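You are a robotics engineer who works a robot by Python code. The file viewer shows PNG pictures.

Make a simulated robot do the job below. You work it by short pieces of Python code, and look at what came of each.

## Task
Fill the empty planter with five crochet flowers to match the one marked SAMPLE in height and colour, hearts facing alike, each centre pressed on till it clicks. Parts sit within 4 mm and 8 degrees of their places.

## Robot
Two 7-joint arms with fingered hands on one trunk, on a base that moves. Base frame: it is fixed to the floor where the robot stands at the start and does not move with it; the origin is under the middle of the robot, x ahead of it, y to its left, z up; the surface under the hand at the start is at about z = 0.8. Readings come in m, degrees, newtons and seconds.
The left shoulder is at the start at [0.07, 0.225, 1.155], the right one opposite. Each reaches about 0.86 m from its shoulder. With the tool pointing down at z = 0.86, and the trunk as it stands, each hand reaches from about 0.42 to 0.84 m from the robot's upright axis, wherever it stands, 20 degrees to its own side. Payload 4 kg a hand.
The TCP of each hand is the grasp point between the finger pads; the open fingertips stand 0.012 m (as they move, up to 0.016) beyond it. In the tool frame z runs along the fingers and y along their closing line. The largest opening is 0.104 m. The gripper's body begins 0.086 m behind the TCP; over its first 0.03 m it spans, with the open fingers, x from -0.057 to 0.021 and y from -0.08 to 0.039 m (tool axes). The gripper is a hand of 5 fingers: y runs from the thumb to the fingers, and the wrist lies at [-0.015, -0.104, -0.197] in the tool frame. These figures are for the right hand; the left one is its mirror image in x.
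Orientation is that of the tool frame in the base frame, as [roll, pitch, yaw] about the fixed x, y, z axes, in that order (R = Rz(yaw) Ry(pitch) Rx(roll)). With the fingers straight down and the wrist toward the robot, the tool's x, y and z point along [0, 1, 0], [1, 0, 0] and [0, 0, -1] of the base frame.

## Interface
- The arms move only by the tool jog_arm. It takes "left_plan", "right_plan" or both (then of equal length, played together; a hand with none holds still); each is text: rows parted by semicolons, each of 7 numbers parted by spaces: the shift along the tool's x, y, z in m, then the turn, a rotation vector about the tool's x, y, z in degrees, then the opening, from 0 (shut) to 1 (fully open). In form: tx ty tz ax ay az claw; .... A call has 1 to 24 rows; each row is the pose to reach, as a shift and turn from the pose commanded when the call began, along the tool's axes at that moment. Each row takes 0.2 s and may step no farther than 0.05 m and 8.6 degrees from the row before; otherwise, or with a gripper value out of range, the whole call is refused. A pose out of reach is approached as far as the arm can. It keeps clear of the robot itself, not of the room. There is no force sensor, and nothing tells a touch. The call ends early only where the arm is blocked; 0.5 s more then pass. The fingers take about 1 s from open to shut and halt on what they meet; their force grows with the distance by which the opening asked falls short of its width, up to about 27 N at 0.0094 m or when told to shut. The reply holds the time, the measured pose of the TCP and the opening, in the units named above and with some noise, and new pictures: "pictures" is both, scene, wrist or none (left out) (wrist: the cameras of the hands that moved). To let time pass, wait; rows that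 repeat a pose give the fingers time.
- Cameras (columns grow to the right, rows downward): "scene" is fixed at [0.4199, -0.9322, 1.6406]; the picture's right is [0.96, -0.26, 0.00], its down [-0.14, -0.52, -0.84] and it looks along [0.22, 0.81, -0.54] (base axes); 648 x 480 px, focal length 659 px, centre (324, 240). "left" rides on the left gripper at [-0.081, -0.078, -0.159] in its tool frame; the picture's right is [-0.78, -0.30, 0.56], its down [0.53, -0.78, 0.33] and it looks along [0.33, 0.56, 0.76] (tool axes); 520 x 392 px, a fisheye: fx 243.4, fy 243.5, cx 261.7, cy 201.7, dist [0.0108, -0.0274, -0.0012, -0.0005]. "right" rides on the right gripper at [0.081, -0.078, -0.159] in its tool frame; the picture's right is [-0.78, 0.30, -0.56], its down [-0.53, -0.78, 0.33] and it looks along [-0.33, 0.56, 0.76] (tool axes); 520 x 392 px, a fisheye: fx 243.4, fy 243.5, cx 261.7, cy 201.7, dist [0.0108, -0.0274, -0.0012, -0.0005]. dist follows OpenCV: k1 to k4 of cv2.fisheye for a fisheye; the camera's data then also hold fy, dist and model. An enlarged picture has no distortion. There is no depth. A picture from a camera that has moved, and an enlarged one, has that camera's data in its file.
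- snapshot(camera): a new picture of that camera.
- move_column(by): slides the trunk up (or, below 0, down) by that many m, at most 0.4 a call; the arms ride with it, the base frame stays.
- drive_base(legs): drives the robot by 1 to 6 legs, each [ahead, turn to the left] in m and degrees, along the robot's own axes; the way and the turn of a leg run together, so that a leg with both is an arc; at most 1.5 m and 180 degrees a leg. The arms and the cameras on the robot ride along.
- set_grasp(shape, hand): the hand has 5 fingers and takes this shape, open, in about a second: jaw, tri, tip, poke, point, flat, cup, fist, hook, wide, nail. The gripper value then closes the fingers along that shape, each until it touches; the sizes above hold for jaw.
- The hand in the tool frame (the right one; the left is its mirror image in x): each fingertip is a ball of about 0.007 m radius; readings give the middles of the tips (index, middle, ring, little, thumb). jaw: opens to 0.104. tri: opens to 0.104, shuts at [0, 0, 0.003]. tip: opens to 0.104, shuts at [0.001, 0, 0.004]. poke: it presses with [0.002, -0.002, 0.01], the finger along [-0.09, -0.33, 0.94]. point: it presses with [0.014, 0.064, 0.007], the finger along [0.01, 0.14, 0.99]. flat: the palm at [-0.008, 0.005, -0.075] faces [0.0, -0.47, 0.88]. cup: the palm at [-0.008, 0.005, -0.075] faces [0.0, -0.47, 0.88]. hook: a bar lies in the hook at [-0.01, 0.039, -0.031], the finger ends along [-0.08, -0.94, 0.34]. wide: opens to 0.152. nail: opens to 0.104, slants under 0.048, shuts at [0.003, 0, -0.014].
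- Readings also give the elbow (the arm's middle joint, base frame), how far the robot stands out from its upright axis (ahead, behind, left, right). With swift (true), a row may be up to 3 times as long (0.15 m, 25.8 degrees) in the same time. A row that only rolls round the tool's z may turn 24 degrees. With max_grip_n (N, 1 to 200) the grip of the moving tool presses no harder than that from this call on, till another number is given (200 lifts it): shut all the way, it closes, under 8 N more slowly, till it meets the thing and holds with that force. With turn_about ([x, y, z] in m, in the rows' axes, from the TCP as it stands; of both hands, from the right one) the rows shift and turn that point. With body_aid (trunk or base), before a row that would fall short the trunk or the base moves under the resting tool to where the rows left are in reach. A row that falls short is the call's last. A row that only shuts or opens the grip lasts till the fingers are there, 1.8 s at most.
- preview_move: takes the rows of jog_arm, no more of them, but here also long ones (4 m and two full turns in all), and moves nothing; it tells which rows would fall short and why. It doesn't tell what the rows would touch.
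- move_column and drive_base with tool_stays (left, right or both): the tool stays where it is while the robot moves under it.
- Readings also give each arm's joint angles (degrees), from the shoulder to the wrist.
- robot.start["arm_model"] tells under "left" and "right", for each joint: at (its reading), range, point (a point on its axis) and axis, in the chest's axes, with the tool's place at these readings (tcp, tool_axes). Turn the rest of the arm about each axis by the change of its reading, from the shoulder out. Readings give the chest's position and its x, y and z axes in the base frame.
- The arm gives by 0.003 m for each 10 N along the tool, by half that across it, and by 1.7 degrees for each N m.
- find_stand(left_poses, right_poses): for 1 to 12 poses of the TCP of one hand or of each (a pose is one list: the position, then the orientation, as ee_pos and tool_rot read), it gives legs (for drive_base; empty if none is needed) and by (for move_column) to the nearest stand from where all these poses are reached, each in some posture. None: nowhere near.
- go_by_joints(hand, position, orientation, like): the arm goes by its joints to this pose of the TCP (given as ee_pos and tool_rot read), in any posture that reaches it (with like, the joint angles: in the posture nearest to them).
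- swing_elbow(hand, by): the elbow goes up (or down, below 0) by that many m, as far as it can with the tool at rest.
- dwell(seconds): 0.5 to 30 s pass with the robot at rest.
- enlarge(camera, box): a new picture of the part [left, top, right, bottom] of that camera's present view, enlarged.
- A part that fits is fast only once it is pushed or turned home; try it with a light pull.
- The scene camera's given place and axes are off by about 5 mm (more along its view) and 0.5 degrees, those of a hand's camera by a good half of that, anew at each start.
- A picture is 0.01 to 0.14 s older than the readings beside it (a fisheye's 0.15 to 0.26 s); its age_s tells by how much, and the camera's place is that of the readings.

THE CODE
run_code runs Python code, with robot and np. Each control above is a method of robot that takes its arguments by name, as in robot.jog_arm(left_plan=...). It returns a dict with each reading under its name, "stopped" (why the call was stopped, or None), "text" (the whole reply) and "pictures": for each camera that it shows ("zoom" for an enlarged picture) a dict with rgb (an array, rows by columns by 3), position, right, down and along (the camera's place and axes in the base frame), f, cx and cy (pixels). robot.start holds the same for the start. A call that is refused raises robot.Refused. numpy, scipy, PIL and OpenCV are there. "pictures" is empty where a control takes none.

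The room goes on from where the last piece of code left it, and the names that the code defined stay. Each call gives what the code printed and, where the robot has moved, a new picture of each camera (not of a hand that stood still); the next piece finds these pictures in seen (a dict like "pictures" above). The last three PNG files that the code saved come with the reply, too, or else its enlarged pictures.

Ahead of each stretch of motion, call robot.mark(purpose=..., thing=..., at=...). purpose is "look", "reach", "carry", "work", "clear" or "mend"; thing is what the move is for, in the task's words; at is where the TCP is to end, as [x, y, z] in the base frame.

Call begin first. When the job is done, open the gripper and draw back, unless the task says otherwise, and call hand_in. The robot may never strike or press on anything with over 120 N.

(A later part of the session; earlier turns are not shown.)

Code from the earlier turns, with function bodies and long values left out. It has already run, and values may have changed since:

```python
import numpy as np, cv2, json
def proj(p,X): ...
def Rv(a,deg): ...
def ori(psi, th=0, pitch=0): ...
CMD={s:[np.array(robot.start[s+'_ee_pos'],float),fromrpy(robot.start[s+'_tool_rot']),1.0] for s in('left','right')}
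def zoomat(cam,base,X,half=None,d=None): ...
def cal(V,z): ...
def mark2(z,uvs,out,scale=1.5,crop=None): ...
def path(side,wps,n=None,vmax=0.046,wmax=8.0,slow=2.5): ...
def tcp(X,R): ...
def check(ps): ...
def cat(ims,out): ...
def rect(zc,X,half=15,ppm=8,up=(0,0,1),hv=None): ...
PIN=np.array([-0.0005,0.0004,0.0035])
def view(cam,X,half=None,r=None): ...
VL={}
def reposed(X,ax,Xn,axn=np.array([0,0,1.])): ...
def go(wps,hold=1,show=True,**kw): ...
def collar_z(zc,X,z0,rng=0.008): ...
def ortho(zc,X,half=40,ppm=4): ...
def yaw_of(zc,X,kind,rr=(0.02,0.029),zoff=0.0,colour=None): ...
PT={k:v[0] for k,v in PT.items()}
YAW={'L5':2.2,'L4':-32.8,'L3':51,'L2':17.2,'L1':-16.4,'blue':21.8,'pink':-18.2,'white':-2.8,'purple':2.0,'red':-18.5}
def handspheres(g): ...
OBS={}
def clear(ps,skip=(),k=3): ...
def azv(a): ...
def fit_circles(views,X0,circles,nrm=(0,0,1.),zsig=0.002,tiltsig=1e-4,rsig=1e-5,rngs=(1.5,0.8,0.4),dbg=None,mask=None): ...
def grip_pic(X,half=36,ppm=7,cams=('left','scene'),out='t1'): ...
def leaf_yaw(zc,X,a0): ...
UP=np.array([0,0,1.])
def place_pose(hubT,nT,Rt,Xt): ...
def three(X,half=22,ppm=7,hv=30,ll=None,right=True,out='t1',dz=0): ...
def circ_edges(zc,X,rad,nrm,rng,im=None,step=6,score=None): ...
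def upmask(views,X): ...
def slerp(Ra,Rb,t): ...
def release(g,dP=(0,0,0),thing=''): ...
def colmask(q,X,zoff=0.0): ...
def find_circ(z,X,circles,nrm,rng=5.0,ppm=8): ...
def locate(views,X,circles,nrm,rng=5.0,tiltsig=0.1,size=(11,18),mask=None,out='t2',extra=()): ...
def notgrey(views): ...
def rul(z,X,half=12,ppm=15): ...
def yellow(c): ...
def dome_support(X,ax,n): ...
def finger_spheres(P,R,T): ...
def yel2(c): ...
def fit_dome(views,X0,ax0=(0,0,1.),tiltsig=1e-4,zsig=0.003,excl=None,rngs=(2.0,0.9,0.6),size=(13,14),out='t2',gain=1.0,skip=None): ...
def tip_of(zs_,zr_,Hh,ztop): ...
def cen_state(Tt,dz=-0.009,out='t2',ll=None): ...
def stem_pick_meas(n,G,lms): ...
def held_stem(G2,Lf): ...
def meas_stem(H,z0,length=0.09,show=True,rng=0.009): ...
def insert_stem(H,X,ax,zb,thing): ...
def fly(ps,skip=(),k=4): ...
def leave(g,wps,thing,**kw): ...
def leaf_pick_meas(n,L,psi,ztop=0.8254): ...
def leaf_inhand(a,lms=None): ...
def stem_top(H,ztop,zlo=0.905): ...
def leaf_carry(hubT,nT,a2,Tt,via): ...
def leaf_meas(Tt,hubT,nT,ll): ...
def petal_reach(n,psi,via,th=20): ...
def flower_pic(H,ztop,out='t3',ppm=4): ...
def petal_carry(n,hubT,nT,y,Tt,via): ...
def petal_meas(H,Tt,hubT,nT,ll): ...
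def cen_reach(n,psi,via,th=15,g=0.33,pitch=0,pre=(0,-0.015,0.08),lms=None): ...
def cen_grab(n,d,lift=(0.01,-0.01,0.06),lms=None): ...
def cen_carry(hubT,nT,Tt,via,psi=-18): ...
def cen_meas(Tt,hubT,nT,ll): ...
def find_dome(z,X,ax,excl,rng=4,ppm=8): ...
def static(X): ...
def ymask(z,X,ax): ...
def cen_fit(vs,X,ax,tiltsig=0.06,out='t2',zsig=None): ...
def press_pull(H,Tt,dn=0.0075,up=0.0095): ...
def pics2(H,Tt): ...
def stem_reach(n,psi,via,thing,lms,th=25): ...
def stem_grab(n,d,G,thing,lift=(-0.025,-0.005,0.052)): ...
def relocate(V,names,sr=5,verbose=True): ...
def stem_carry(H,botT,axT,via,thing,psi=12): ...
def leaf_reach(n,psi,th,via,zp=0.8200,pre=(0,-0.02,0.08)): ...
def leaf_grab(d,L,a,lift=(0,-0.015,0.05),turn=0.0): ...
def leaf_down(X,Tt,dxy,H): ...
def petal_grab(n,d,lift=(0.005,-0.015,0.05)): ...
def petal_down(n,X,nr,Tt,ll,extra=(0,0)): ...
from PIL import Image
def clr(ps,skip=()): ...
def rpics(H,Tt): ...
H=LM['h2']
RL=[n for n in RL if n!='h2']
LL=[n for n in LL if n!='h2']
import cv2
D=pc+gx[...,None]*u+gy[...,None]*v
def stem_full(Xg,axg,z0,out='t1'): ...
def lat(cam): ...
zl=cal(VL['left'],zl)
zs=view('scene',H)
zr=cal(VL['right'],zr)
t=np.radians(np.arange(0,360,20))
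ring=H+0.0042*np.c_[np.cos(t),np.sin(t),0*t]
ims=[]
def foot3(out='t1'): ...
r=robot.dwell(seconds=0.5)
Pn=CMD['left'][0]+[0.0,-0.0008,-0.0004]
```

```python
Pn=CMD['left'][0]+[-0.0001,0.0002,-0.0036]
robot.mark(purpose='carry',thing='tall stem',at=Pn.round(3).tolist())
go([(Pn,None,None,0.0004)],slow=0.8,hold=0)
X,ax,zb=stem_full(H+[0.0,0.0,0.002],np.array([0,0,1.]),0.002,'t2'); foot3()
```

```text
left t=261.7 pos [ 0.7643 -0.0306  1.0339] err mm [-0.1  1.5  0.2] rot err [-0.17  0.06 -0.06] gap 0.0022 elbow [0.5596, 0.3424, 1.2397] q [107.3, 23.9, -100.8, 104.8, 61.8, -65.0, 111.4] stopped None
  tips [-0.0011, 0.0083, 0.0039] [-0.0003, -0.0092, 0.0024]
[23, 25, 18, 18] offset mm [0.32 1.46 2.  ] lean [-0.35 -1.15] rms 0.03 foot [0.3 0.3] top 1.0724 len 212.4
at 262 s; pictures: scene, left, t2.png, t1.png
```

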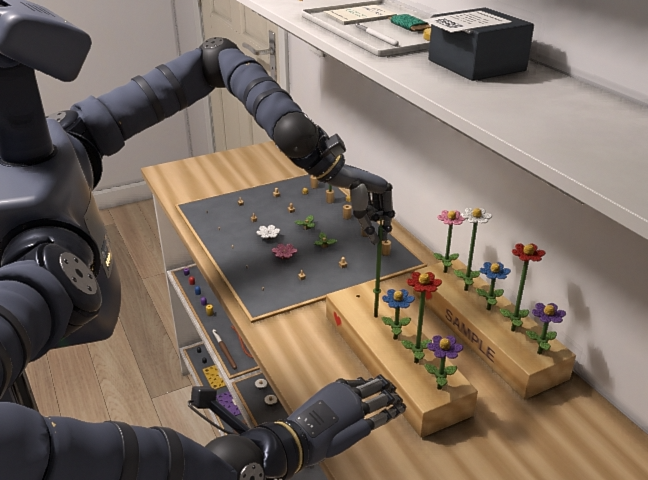

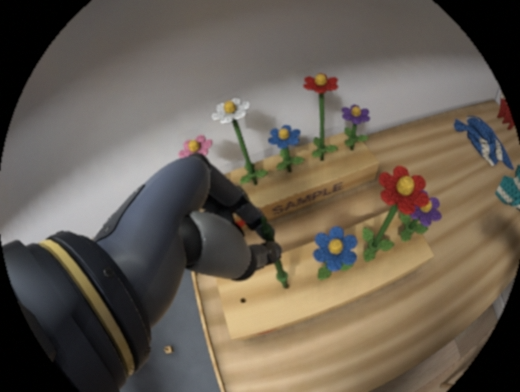

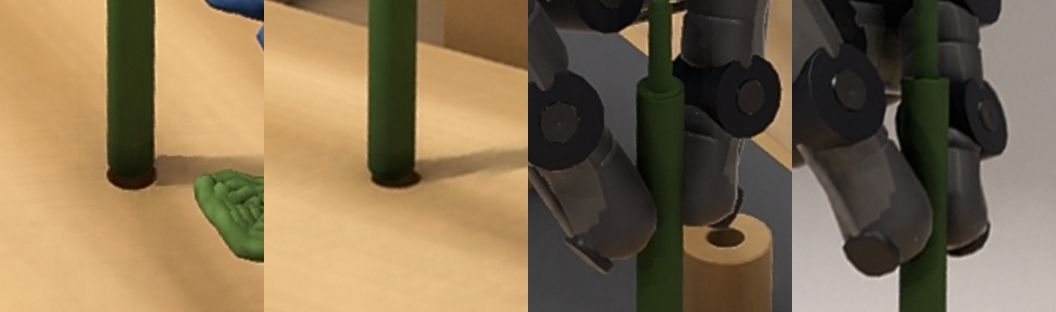

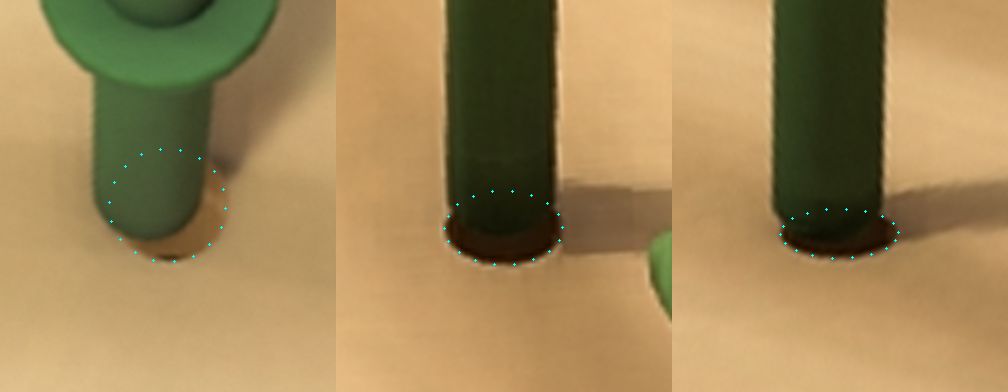

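```python
def pinchview():
    zl=view('left',CMD['left'][0]+CMD['left'][1]@PIN,30); b=VL['left']['base']; B=np.array([b['right'],b['down'],b['along']])
    z=zoomat('left',b,CMD['left'][0]+CMD['left'][1]@PIN,30); Z=np.array([z['right'],z['down'],z['along']]); Dz=D@B@Z.T
    x=z['cx']+z['f']*Dz[...,0]/Dz[...,2]; y=z['cy']+z['f']*Dz[...,1]/Dz[...,2]
    o=cv2.remap(z['rgb'],x.astype(np.float32),y.astype(np.float32),cv2.INTER_LINEAR); return Image.fromarray(np.clip(o*1.8,0,255).astype(np.uint8)).resize((440,520),Image.BICUBIC)
pv0=pinchview()
Pn=CMD['left'][0]+[0,0,0.0013]
robot.mark(purpose='mend',thing='tall stem',at=Pn.round(3).tolist())
go([(Pn,None,None,0.0007)],slow=1.0,hold=3,max_grip_n=3)
pv1=pinchview(); cat([pv0,pv1],'t2')
X,ax,zb=stem_full(H+[0.0,0.0,0.002],np.array([0,0,1.]),0.002,'t1'); foot3()
```

```text
left t=263.0 pos [ 0.7647 -0.0309  1.0365] err mm [0.3 1.2 1.5] rot err [-0.17  0.06 -0.06] gap 0.0022 elbow [0.5596, 0.3424, 1.2397] q [107.4, 23.9, -100.7, 104.7, 62.0, -65.0, 111.3] stopped None
  tips [-0.0011, 0.0083, 0.0039] [-0.0003, -0.0092, 0.0024]
[23, 25, 18, 19] offset mm [-0.11  0.7   2.  ] lean [-0.06 -0.74] rms 0.03 foot [1.1 0.8] top 1.0728 len 212.2
at 263 s; pictures: scene, t2.png, t1.png
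```

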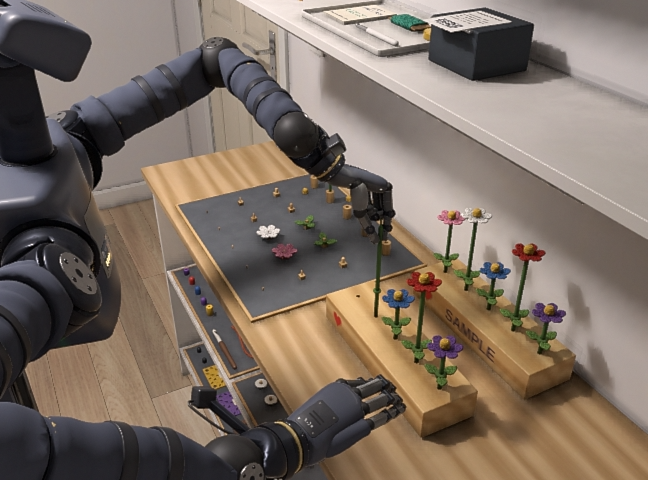

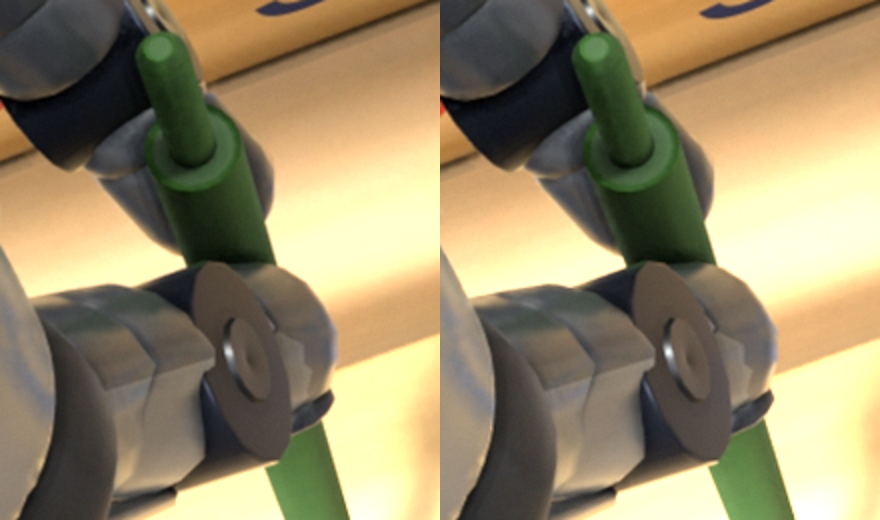

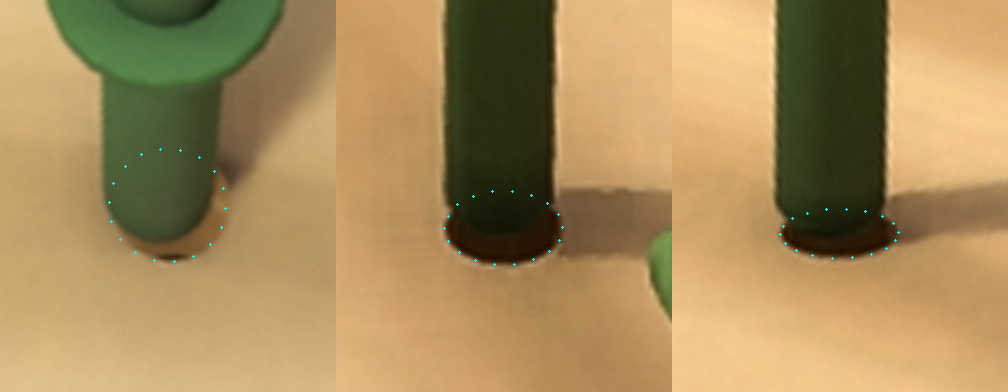

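```python
Pn=CMD['left'][0]+[0,-0.0003,-0.0025]
robot.mark(purpose='carry',thing='tall stem',at=Pn.round(3).tolist())
go([(Pn,None,None,0.001)],slow=0.8,hold=0,max_grip_n=6)
X,ax,zb=stem_full(H+[0.0,0.0,0.002],np.array([0,0,1.]),0.002,'t1'); foot3()
```

```text
left t=263.9 pos [ 0.764  -0.0311  1.0339] err mm [-0.4  1.3  1.4] rot err [-0.15 -0.03 -0.02] gap 0.0022 elbow [0.5599, 0.3416, 1.24] q [107.2, 23.9, -100.8, 104.9, 61.6, -65.0, 111.6] stopped None
  tips [-0.0011, 0.0083, 0.0039] [-0.0003, -0.0092, 0.0024]
[23, 25, 18, 18] offset mm [0.21 1.12 2.  ] lean [-0.6  -1.53] rms 0.03 foot [0.3 0.2] top 1.0722 len 212.3
at 264 s; pictures: scene, t1.png
```

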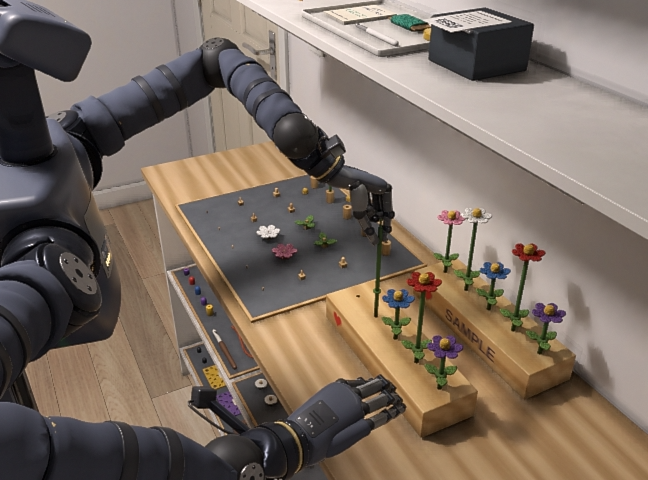

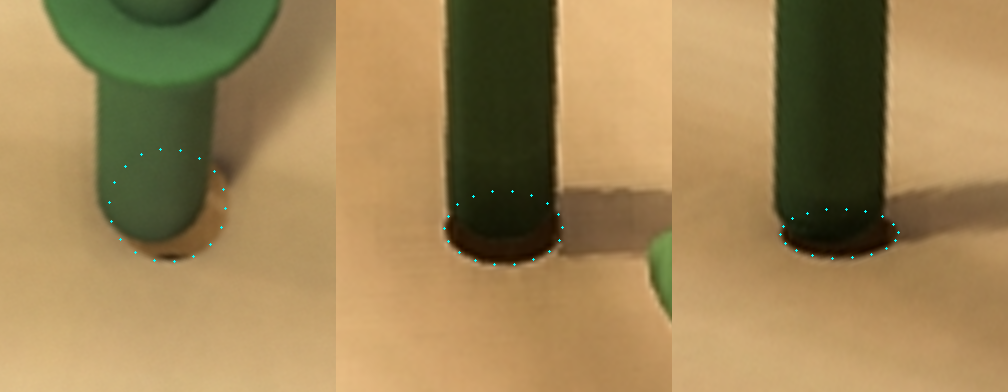

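```python
Pn=CMD['left'][0]+[0,-0.0008,0.0024]
robot.mark(purpose='mend',thing='tall stem',at=Pn.round(3).tolist())
go([(Pn,None,None,0.0008)],slow=1.2,hold=2)
X,ax,zb=stem_full(H+[0.0,0.0,0.002],np.array([0,0,1.]),0.002,'t1'); foot3(); pinchview().save('t2.png')
```

```text
left t=265.2 pos [ 0.7643 -0.032   1.0354] err mm [-0.1  1.2  0.5] rot err [-0.17  0.06  0.04] gap 0.0022 elbow [0.5612, 0.3382, 1.246] q [108.0, 23.5, -101.7, 104.7, 62.2, -64.4, 111.9] stopped None
  tips [-0.0011, 0.0083, 0.0039] [-0.0003, -0.0092, 0.0024]
[23, 24, 18, 19] offset mm [-1.05 -1.46  2.  ] lean [ 0.12 -0.46] rms 0.02 foot [3. 2.] top 1.0736 len 211.4
at 265 s; pictures: scene, t1.png, t2.png
```

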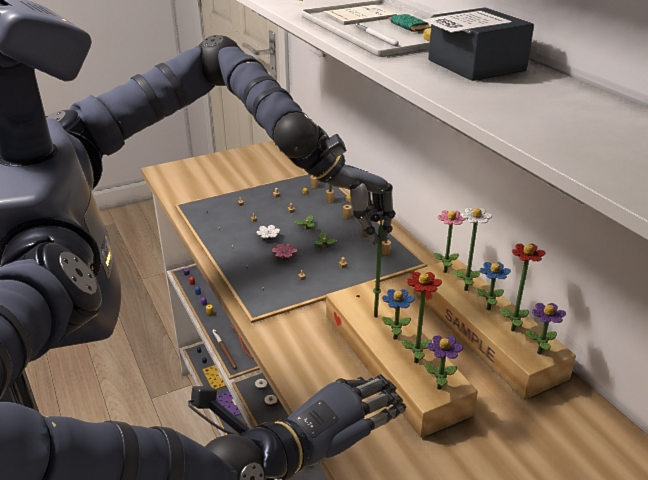

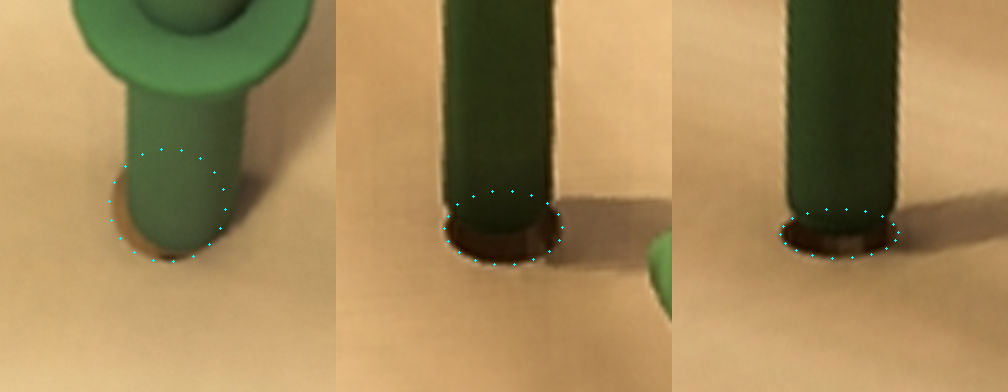

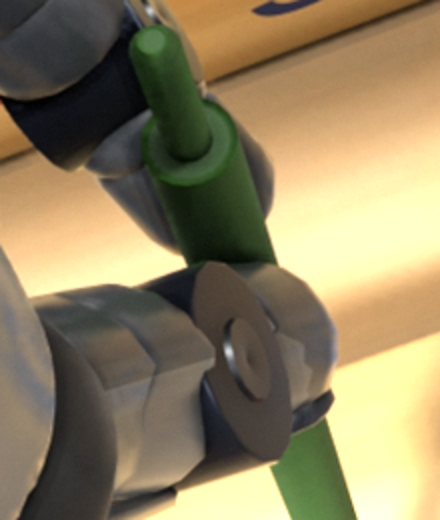

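```python
Pn=CMD['left'][0]+[0.0002,0,-0.0032]
robot.mark(purpose='carry',thing='tall stem',at=Pn.round(3).tolist())
go([(Pn,None,None,0.0008)],slow=0.8,hold=0)
X,ax,zb=stem_full(H+[0.0,0.0,0.002],np.array([0,0,1.]),0.002,'t1'); foot3()
```

```text
left t=266.3 pos [ 0.7649 -0.0324  1.0328] err mm [0.3 0.8 1.1] rot err [-0.17  0.06  0.04] gap 0.0022 elbow [0.5602, 0.3378, 1.2411] q [107.7, 23.4, -101.8, 104.7, 61.8, -64.3, 112.1] stopped None
  tips [-0.0011, 0.0083, 0.0039] [-0.0003, -0.0092, 0.0024]
[23, 25, 17, 18] offset mm [ 0.01 -0.65  2.  ] lean [-0.12 -0.8 ] rms 0.03 foot [-0.2  0.2] top 1.0719 len 212.1
at 266 s; pictures: scene, t1.png
```

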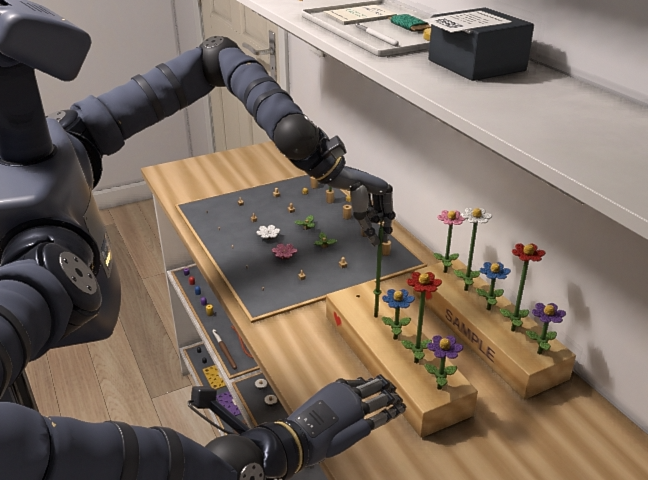

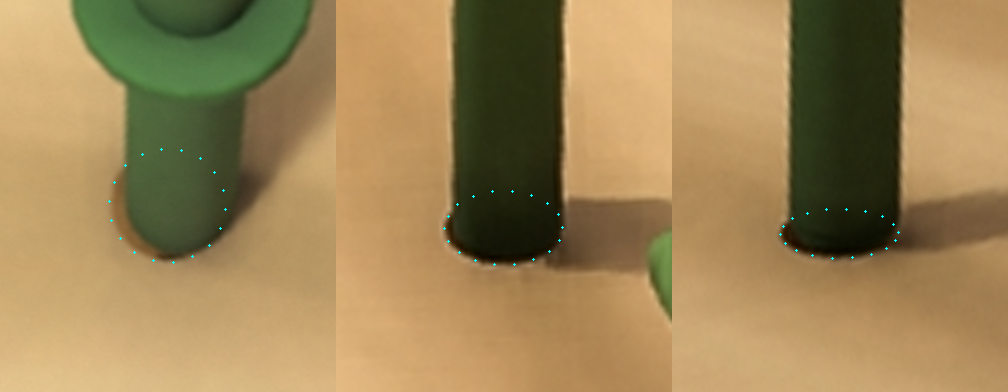

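```python
Pn=CMD['left'][0]+[0.0001,0.0005,0.0011]
robot.mark(purpose='mend',thing='tall stem',at=Pn.round(3).tolist())
go([(Pn,None,None,0.0006)],slow=1.0,hold=1)
X,ax,zb=stem_full(H+[0.0,0.0,0.002],np.array([0,0,1.]),0.002,'t1'); foot3()
```

```text
left t=267.2 pos [ 0.7651 -0.0317  1.0332] err mm [0.4 1.  0.4] rot err [-0.17  0.06  0.04] gap 0.0022 elbow [0.5565, 0.3404, 1.2446] q [107.8, 23.6, -101.7, 104.6, 61.9, -64.3, 111.9] stopped None
  tips [-0.0011, 0.0083, 0.0039] [-0.0003, -0.0092, 0.0024]
[23, 24, 17, 18] offset mm [1.16 0.51 2.  ] lean [-0.35 -1.04] rms 0.02 foot [-1.1 -0.3] top 1.0716 len 212.6
at 267 s; pictures: scene, t1.png
```

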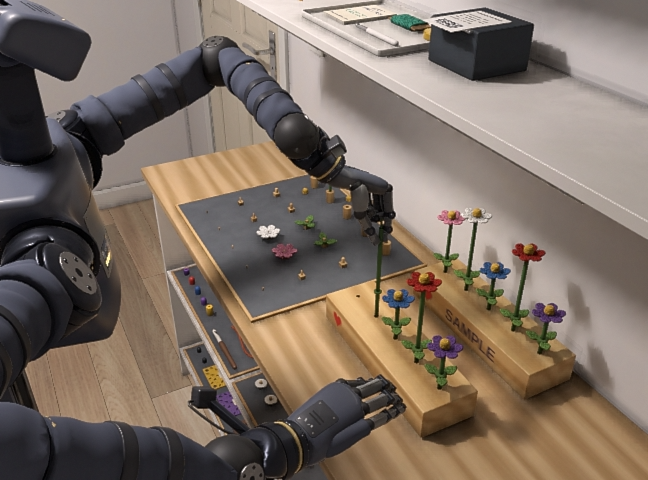

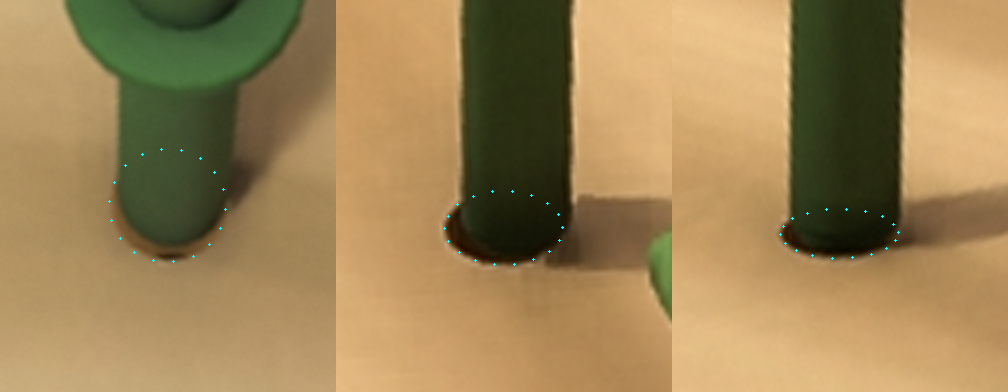

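```python
P0=CMD['left'][0].copy(); Pn=P0+[-0.0006,0.0001,-0.0022]
robot.mark(purpose='carry',thing='tall stem',at=Pn.round(3).tolist())
go([(P0+[-0.0006,0,0.0001],None,None,0.0005),(Pn,None,None,0.0007)],slow=0.8,hold=0)
X,ax,zb=stem_full(H+[0.0,0.0,0.002],np.array([0,0,1.]),0.002,'t2'); foot3()
```

```text
left t=268.3 pos [ 0.7625 -0.0314  1.0318] err mm [-1.6  1.2  1.2] rot err [-0.17  0.06  0.04] gap 0.0022 elbow [0.5568, 0.3406, 1.2418] q [107.6, 23.7, -101.8, 105.0, 61.5, -64.4, 112.3] stopped None
  tips [-0.0011, 0.0083, 0.0039] [-0.0003, -0.0092, 0.0024]
[23, 25, 17, 18] offset mm [-0.88 -1.67  2.  ] lean [-0.4  -0.81] rms 0.04 foot [1.  1.1] top 1.0716 len 210.9
at 268 s; pictures: scene, t2.png, t1.png
```

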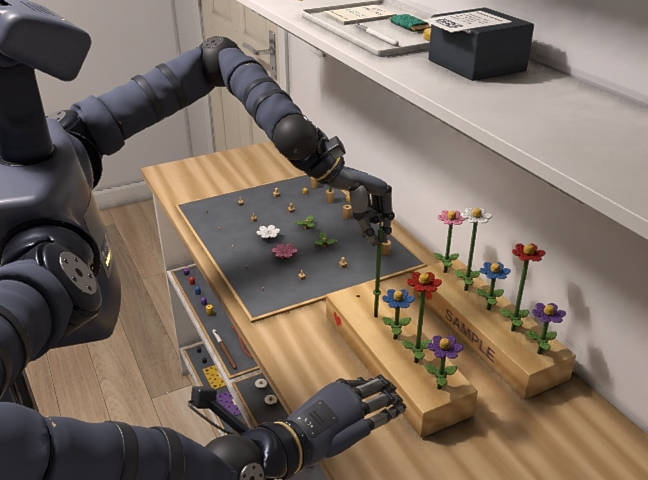

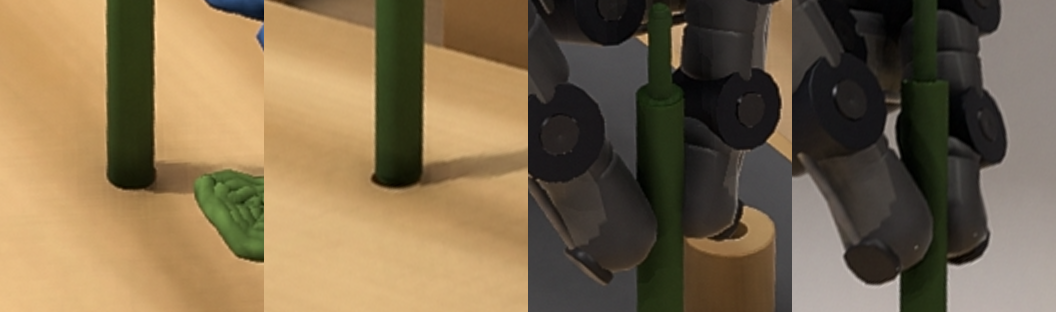

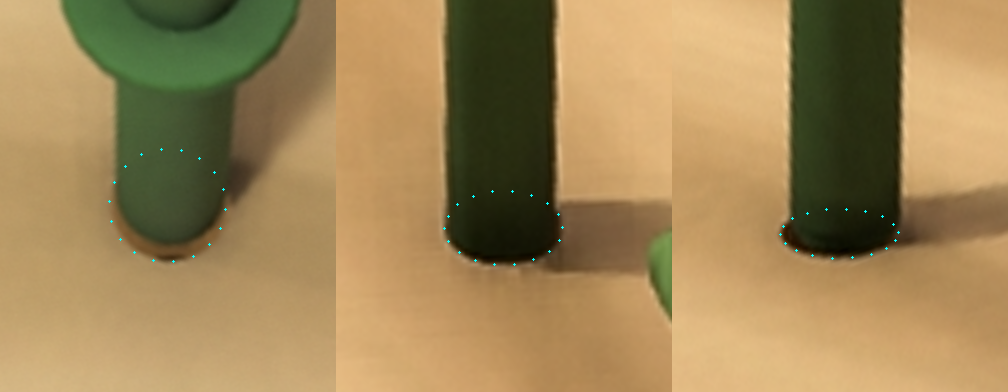

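```python
z3=view('scene',H+[0,0,0.04]); print('collar',collar_z(z3,H+[-0.0006,-0.001,0.057],0.917))
Pn=CMD['left'][0]+[0.0003,0.0004,-0.002]
robot.mark(purpose='carry',thing='tall stem',at=Pn.round(3).tolist())
go([(Pn,None,None,0.001)],slow=0.8,hold=1)
X,ax,zb=stem_full(H+[0.0,0.0,0.002],np.array([0,0,1.]),0.002,'t2'); foot3()
```

```text
collar 916.39
left t=269.3 pos [ 0.7633 -0.0314  1.0291] err mm [-1.1  0.8  0.5] rot err [-0.17  0.06  0.04] gap 0.0022 elbow [0.5595, 0.3372, 1.2419] q [107.4, 23.8, -101.9, 105.0, 61.3, -64.2, 112.3] stopped None
  tips [-0.0011, 0.0083, 0.0039] [-0.0003, -0.0092, 0.0024]
[23, 24, 16, 17] offset mm [-0.25 -0.12  2.  ] lean [-0.16 -0.51] rms 0.03 foot [-0.5  0.1] top 1.0681 len 208.6
at 269 s; pictures: scene, t2.png, t1.png
```

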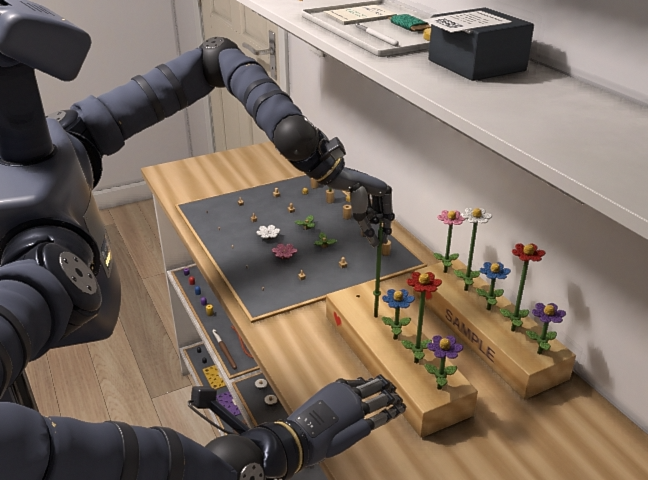

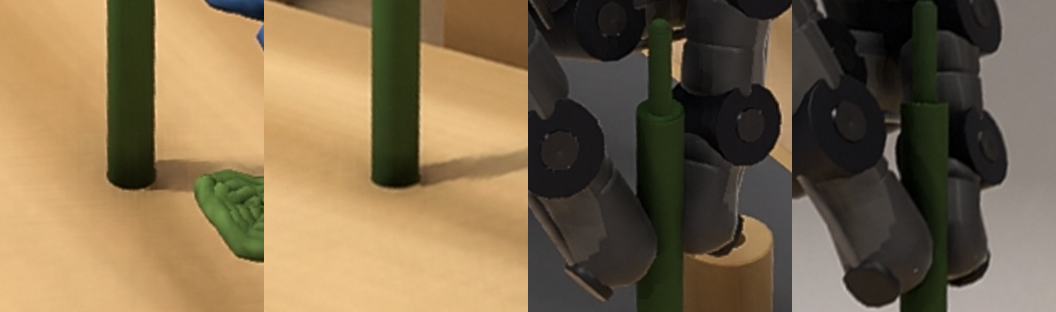

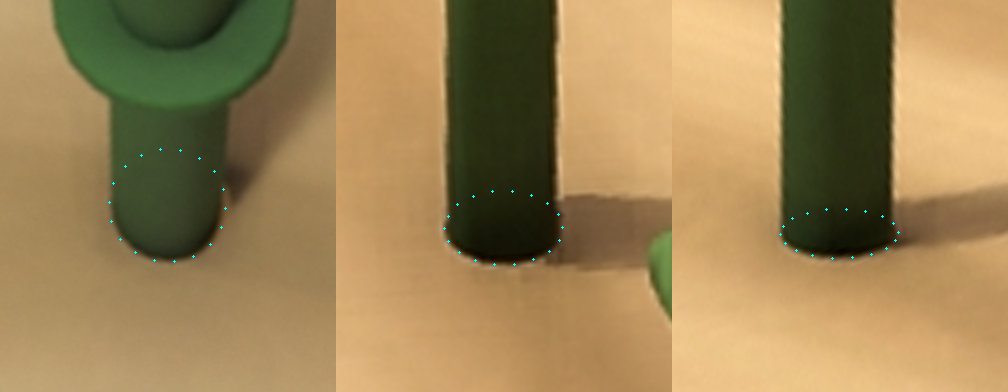

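```python
P0=CMD['left'][0].copy(); Pn=P0+[0.0007,0.0015,-0.0318]
robot.mark(purpose='carry',thing='tall stem',at=Pn.round(3).tolist())
go([(P0+[0.0006,0.0012,-0.006],None,None,0.004),(Pn,None,None,0.007)],slow=1.8)
X2,ax2,_=meas_stem(H,0.0,length=0.08,show=False)
z3=view('scene',H+[0,0,0.04]); z1=view('right',H+[0,0,0.04],30); relocate(VL['right'],RL,verbose=False); z1=cal(VL['right'],z1)
print('collar',collar_z(z3,X2,0.885),collar_z(z1,X2,0.885))
flower_pic(H,1.0375,'t1')
```

```text
left t=271.0 pos [ 0.7657 -0.0297  0.9976] err mm [0.6 1.  0.8] rot err [-0.17  0.06 -0.06] gap 0.0022 elbow [0.5672, 0.3391, 1.2215] q [103.8, 23.7, -103.3, 105.6, 56.4, -63.2, 114.6] stopped None
  tips [-0.0011, 0.0083, 0.0039] [-0.0003, -0.0092, 0.0024]
n [22, 23] offset mm [-0.02 -0.16  0.  ] lean deg [-0.21 -0.39] rms 0.02 foot mm [-0.5  0.2]
collar 883.58 883.21
at 271 s; pictures: scene, left, t1.png
```

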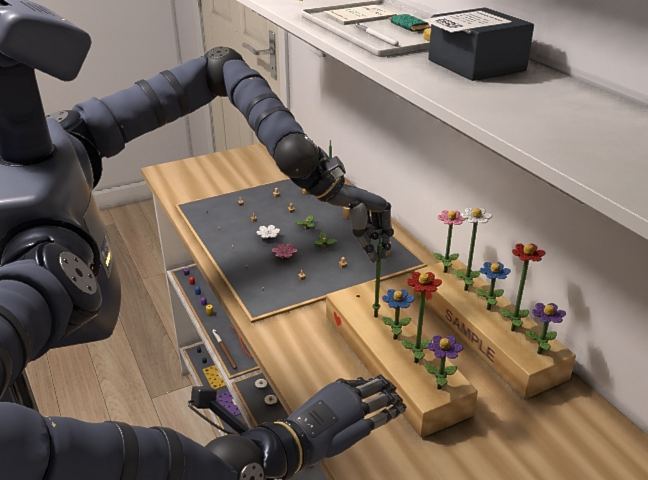

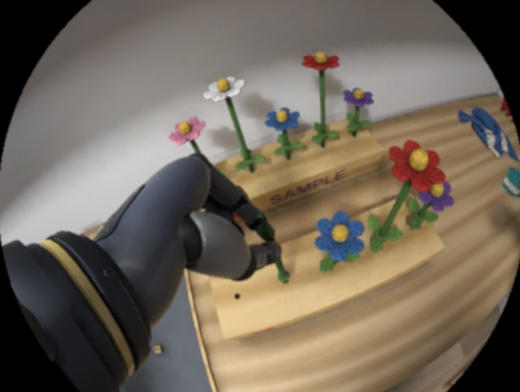

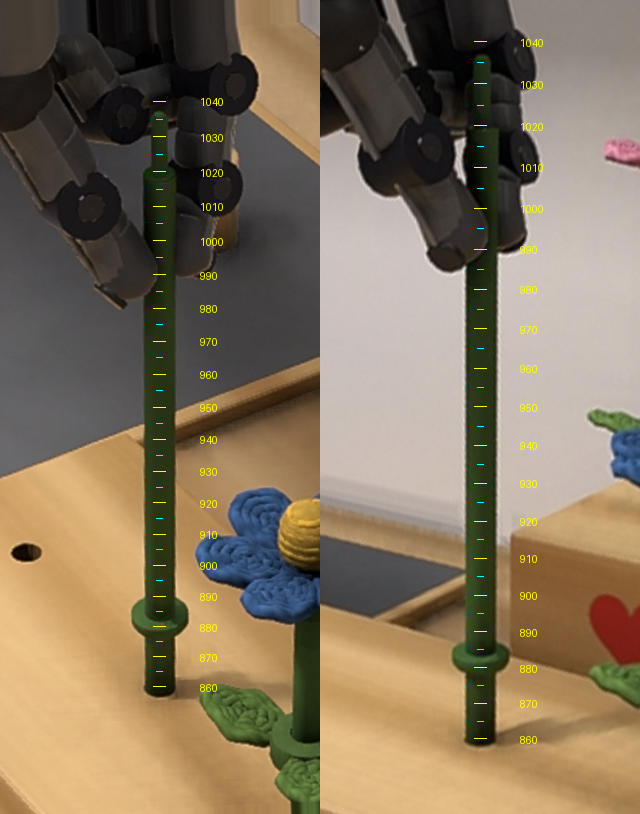

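```python
OBS['f2']=(H[0],H[1],0.004,0.8,1.038)
P0,R0,_=CMD['left']; P0=P0.copy()
wp=[(P0+0.03*azv(102)+[0,0,0.017],R0,0.3,0.025)]
g0=CMD['left'][2]; CMD['left'][2]=0.27; clear(path('left',wp,slow=1.0),k=3); CMD['left'][2]=g0
leave(0.27,wp,'tall stem')
T2,axs=stem_top(H,1.0375)
R0=CMD['left'][1]; n='L3'; psi=21; th=31; via=(0.745,0.2,0.97)
R=ori(psi,th); L=np.array([*PT[n][:2],0.82]); Pg=tcp(L+0.0082*azv(psi-90),R)+[0.001,-0.0005,0]
ps=path('left',[(np.array(via),slerp(R0,R,0.55),0.45),(Pg+(0,-0.02,0.08),R,0.5),(Pg+[0,0,0.033],R,0.5,0.028),(Pg,R,0.5,0.017)],vmax=0.049)
check(ps); clear(ps,skip=(n,),k=6); print(YAW, T2)
flower_pic(H,1.0375,'t1')
```

```text
clearance mm [('f2', np.float64(17.1), 0), ('f3', np.float64(70.8), 0), ('f3c', np.float64(82.6), 0)]
tip-hole mm [-0.08 -0.51] lean [-0.16 -0.26] [36, 36, 13, 14] rms 0.03
16 every row is in reach
clearance mm [('mat', np.float64(17.3), 15), ('white', np.float64(17.7), 15), ('L2', np.float64(20.6), 15), ('f2', np.float64(41.2), 0), ('L4', np.float64(42.5), 13), ('sock3', np.float64(51.3), 15)]
{'L5': 2.2, 'L4': -32.8, 'L3': 51, 'L2': 17.2, 'L1': -16.4, 'blue': 21.8, 'pink': -18.2, 'white': -2.8, 'purple': 2.0, 'red': -18.5} [ 0.7653 -0.0335  1.0375]
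at 277 s; pictures: scene, left, t1.png
```

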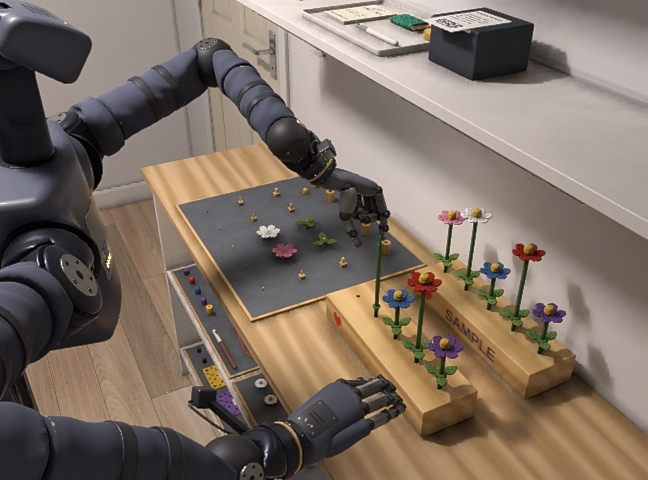

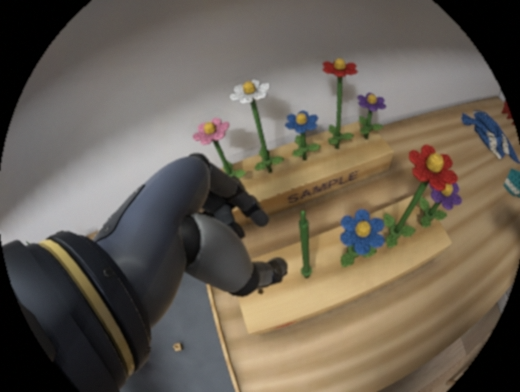

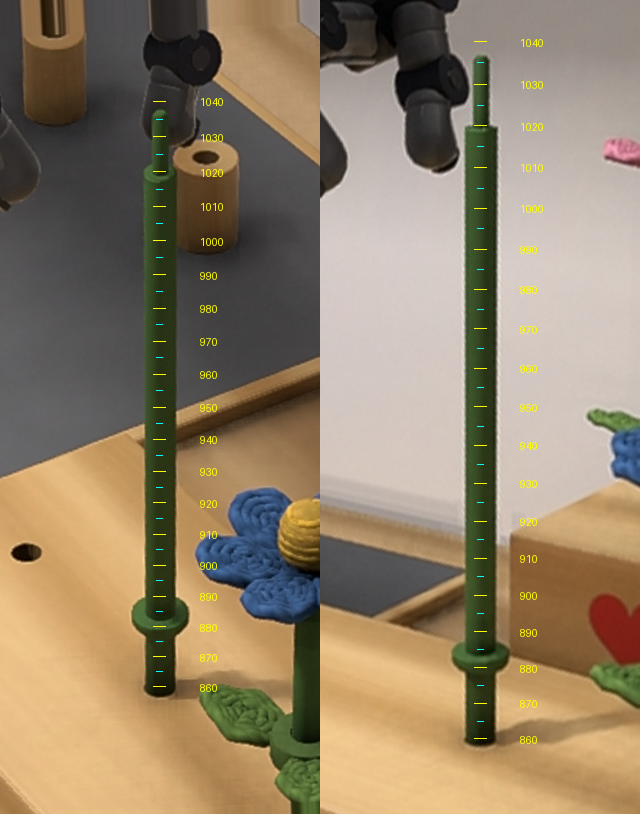

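```python
L=leaf_reach('L3',21,31,(0.745,0.2,0.97))
d,a=leaf_pick_meas('L3',L,21)
```

```text
16 every row is in reach
clearance mm [('mat', np.float64(17.3), 15), ('white', np.float64(17.7), 15), ('L2', np.float64(20.6), 15), ('f2', np.float64(41.2), 0)]
left t=280.4 pos [0.7396 0.3793 0.8239] err mm [-1.5  0.3  1.2] rot err [0.16 0.15 0.15] gap 0.0516 elbow [0.3497, 0.544, 1.1378] q [86.6, 77.7, -116.6, 100.5, 53.0, -17.0, 82.0] stopped None
no landmarks
locate: ray miss [0.1, 0.1] inliers 0.71 lean [-0. -0.]
hub [0.7383 0.3859 0.8253] yaw of leaf -67.4 shift mm [-0.37  0.89  0.6 ] tool-cmd [-0.5  0.4  0.6]
at 280 s; pictures: scene, left, t2.png, t1.png
```

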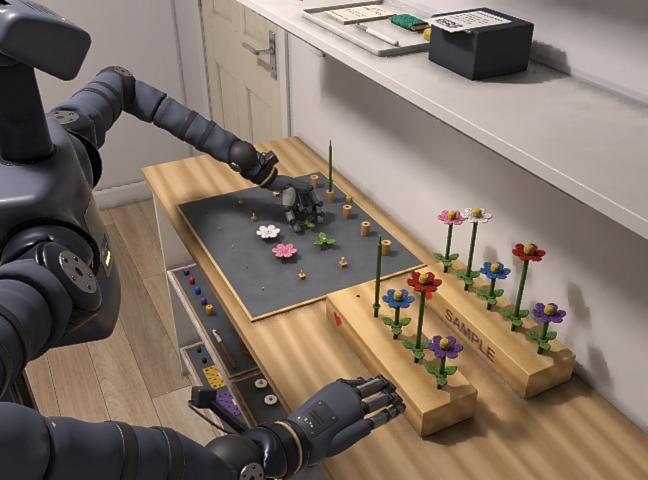

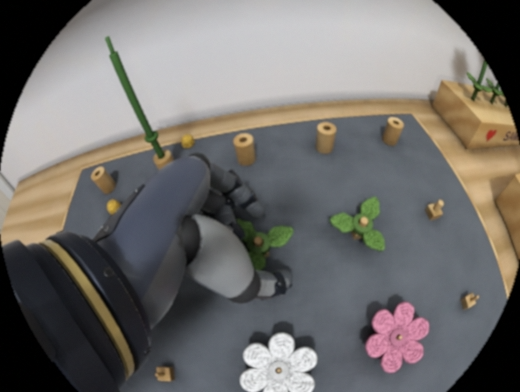

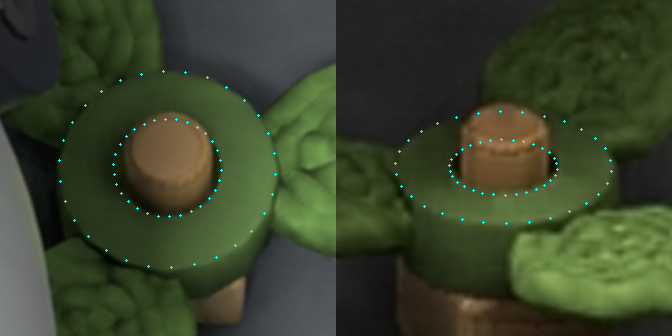

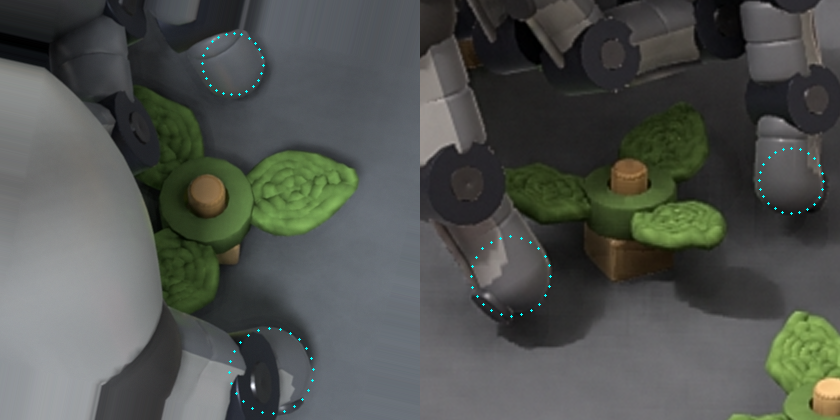

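```python
res=leaf_grab(d,L,a,lift=(0.004,-0.02,0.05),turn=-20.0); hubT,nT,a2=res; print(res)
OBS['L3']=(*OBS['L3'][:2],0.0085,0.8,0.829)
```

```text
closed 0.017 [-0.0018, 0.0111, 0.0032] [-0.0009, -0.0143, 0.0026]
left t=284.7 pos [0.7445 0.36   0.8743] err mm [-0.2  0.1  1. ] rot err [-0.    0.09  0.05] gap 0.0128 elbow [0.3606, 0.5416, 1.1507] q [92.2, 76.5, -113.7, 94.1, 116.5, -25.4, 8.9] stopped None
  tips [-0.0018, 0.0111, 0.0032] [-0.0016, -0.0141, 0.0027]
left d [ 0.47  0.17 -0.22 -0.01  0.05  0.02] {'p4': 0.02, 'p5': 0.05, 'h1': 0.01}
locate: ray miss [0.0, 0.0] inliers 0.80 lean [-4.7  3.5]
hub in tool [ 6.3 -1.6 -5.9] yaw -88.1
(array([ 0.0063, -0.0016, -0.0059]), array([-0.4591, -0.0819, -0.8846]), -88.09027240728831)
at 285 s; pictures: scene, left, t2.png, t1.png
```

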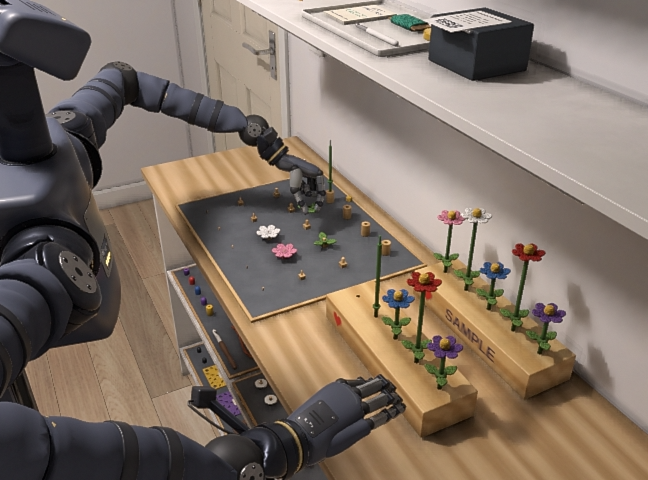

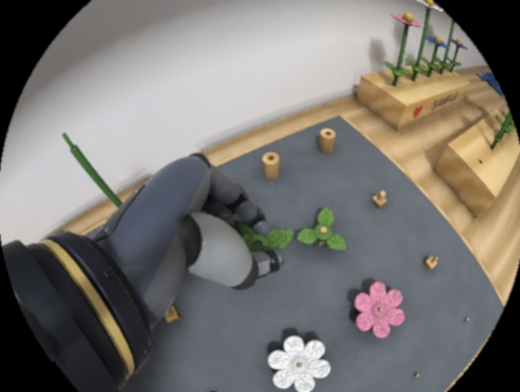

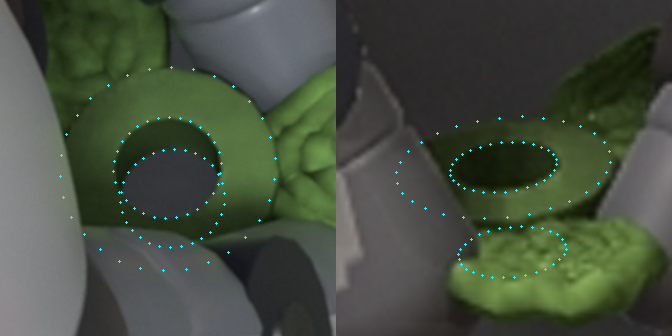

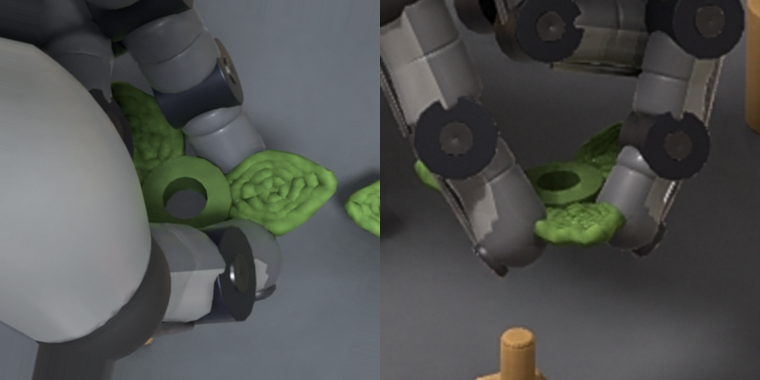

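```python
T2,axs=stem_top(H,1.0375)
R0=CMD['left'][1]; Rt=Rv(UP,(252-a2+180)%360-180)@R0
Pt,Rt=place_pose(hubT,nT,Rt,T2+[0,0,0.011]); print(Pt)
ps=path('left',[(np.array((0.735,0.25,1.01)),slerp(R0,Rt,0.4),None),(Pt+[-0.015,0.07,0.018],Rt,None),(Pt,Rt,None,0.028)]); check(ps); clear(ps,k=4)
dn=[(Pt-[0,0,z],Rt,0.12) for z in np.linspace(0,0.1553,20)]; check(dn); clear(dn,k=5)
for j in(5,10,15,19): clear(dn[j:j+1],k=2)
Image.new('RGB',(8,8)).save('/tmp/n.png')
```

```text
tip-hole mm [ 0.15 -0.2 ] lean [ 0.03 -0.04] [36, 36, 13, 14] rms 0.02
[ 0.7642 -0.0415  1.0461]
14 every row is in reach
clearance mm [('f2', np.float64(3.5), 11), ('shelf', np.float64(9.2), 9), ('L4', np.float64(56.9), 0), ('L3', np.float64(59.8), 0)]
20 every row is in reach
clearance mm [('f2', np.float64(3.8), 1), ('f3', np.float64(15.8), 12), ('planter', np.float64(19.7), 19), ('shelf', np.float64(24.5), 0), ('f3c', np.float64(37.3), 10)]
clearance mm [('f2', np.float64(3.8), 0), ('f3', np.float64(47.1), 0)]
clearance mm [('f2', np.float64(3.8), 0), ('f3', np.float64(17.2), 0)]
clearance mm [('f2', np.float64(3.8), 0), ('f3', np.float64(15.8), 0)]
clearance mm [('f2', np.float64(3.8), 0), ('f3', np.float64(15.8), 0)]
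at 285 s; pictures: scene, n.png
```

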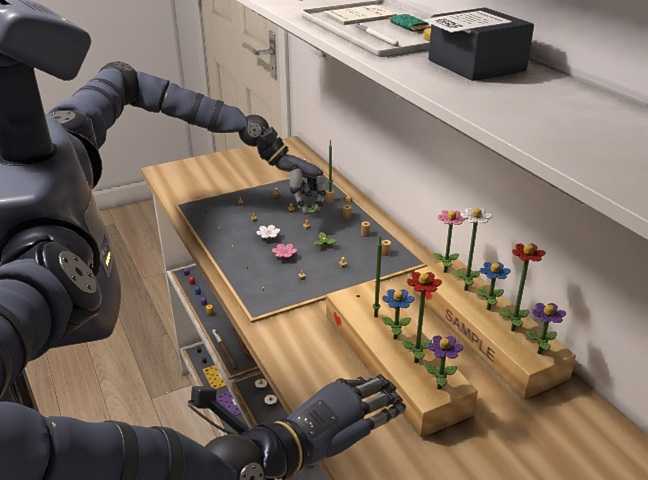

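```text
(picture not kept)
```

```python
for via,pre in[((0.72,0.25,1.0),[-0.035,0.05,0.014]),((0.71,0.25,1.0),[-0.04,0.04,0.016]),((0.72,0.25,1.0),[-0.025,0.06,0.012]),((0.72,0.25,1.0),[-0.015,0.06,0.01])]:
    ps=path('left',[(np.array(via),slerp(R0,Rt,0.4),None),(Pt+pre,Rt,None),(Pt,Rt,None,0.028)]); print(pre); clear(ps,k=2)
    for p in ps[-6:]: clear([p],k=2)
Image.new('RGB',(8,8)).save('/tmp/n.png')
```

```text
[-0.035, 0.05, 0.014]
clearance mm [('f2', np.float64(2.4), 12), ('shelf', np.float64(23.8), 12)]
clearance mm [('shelf', np.float64(30.6), 0), ('f2', np.float64(62.8), 0)]
clearance mm [('shelf', np.float64(27.0), 0), ('f2', np.float64(37.4), 0)]
clearance mm [('f2', np.float64(16.6), 0), ('shelf', np.float64(25.8), 0)]
clearance mm [('f2', np.float64(2.4), 0), ('shelf', np.float64(23.8), 0)]
clearance mm [('f2', np.float64(3.9), 0), ('shelf', np.float64(24.3), 0)]
clearance mm [('f2', np.float64(3.9), 0), ('shelf', np.float64(24.5), 0)]
[-0.04, 0.04, 0.016]
clearance mm [('f2', np.float64(3.7), 12), ('shelf', np.float64(24.3), 13)]
clearance mm [('shelf', np.float64(36.4), 0), ('f2', np.float64(61.5), 0)]
clearance mm [('shelf', np.float64(31.5), 0), ('f2', np.float64(38.0), 0)]
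clearance mm [('f2', np.float64(19.9), 0), ('shelf', np.float64(28.4), 0)]
clearance mm [('f2', np.float64(3.7), 0), ('shelf', np.float64(24.4), 0)]
clearance mm [('f2', np.float64(4.0), 0), ('shelf', np.float64(24.3), 0)]
clearance mm [('f2', np.float64(3.9), 0), ('shelf', np.float64(24.5), 0)]
[-0.025, 0.06, 0.012]
clearance mm [('f2', np.float64(1.9), 11), ('shelf', np.float64(20.5), 9)]
clearance mm [('shelf', np.float64(26.3), 0), ('f2', np.float64(75.0), 0)]
clearance mm [('shelf', np.float64(20.5), 0), ('f2', np.float64(41.5), 0)]
clearance mm [('f2', np.float64(15.6), 0), ('shelf', np.float64(20.8), 0)]
clearance mm [('f2', np.float64(1.9), 0), ('shelf', np.float64(22.2), 0)]
clearance mm [('f2', np.float64(3.8), 0), ('shelf', np.float64(24.1), 0)]
clearance mm [('f2', np.float64(3.9), 0), ('shelf', np.float64(24.5), 0)]
[-0.015, 0.06, 0.01]
clearance mm [('f2', np.float64(1.3), 11), ('shelf', np.float64(17.2), 9)]
clearance mm [('shelf', np.float64(23.5), 0), ('f2', np.float64(77.3), 0)]
clearance mm [('shelf', np.float64(17.2), 0), ('f2', np.float64(41.7), 0)]
clearance mm [('f2', np.float64(14.8), 0), ('shelf', np.float64(17.9), 0)]
clearance mm [('f2', np.float64(1.3), 0), ('shelf', np.float64(21.3), 0)]
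clearance mm [('f2', np.float64(3.8), 0), ('shelf', np.float64(23.9), 0)]
clearance mm [('f2', np.float64(3.9), 0), ('shelf', np.float64(24.5), 0)]
at 285 s; pictures: n.png
```

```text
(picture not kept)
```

```python
ps=path('left',[(np.array((0.715,0.25,1.0)),slerp(R0,Rt,0.4),None),(Pt+[-0.04,0.045,0.02],Rt,None),(Pt+[-0.004,0.005,0.008],Rt,None,0.028),(Pt,Rt,None,0.012)])
robot.mark(purpose='carry',thing='leaves',at=Pt.round(3).tolist()); fly(ps)
X,nr=leaf_meas(T2,hubT,nT,LL)
```

```text
15 every row is in reach
clearance mm [('f2', np.float64(3.9), 14), ('shelf', np.float64(18.7), 11), ('L4', np.float64(55.1), 0), ('L3', np.float64(58.6), 0)]
left t=288.1 pos [ 0.7647 -0.0408  1.0479] err mm [0.5 0.7 1.8] rot err [-0.04  0.11 -0.32] gap 0.0088 elbow [0.5478, 0.3506, 1.2519] q [110.4, 25.8, -105.7, 91.2, 100.1, -43.1, 57.2] stopped None
left d [ 0.49 -0.3  -1.88  0.01  0.02 -0.05] {'h1': 0.05, 'kv': 0.25, 'kr': 0.06, 'kb': 1.22, 'kw': 0.86}
locate: ray miss [0.11, 0.11] inliers 0.66 lean [4.6 0.6]
hub-tip mm [-0.45 -0.01 11.68] in tool [ 7.2 -0.8 -4.2]
at 288 s; pictures: scene, left, t1.png, t2.png
```

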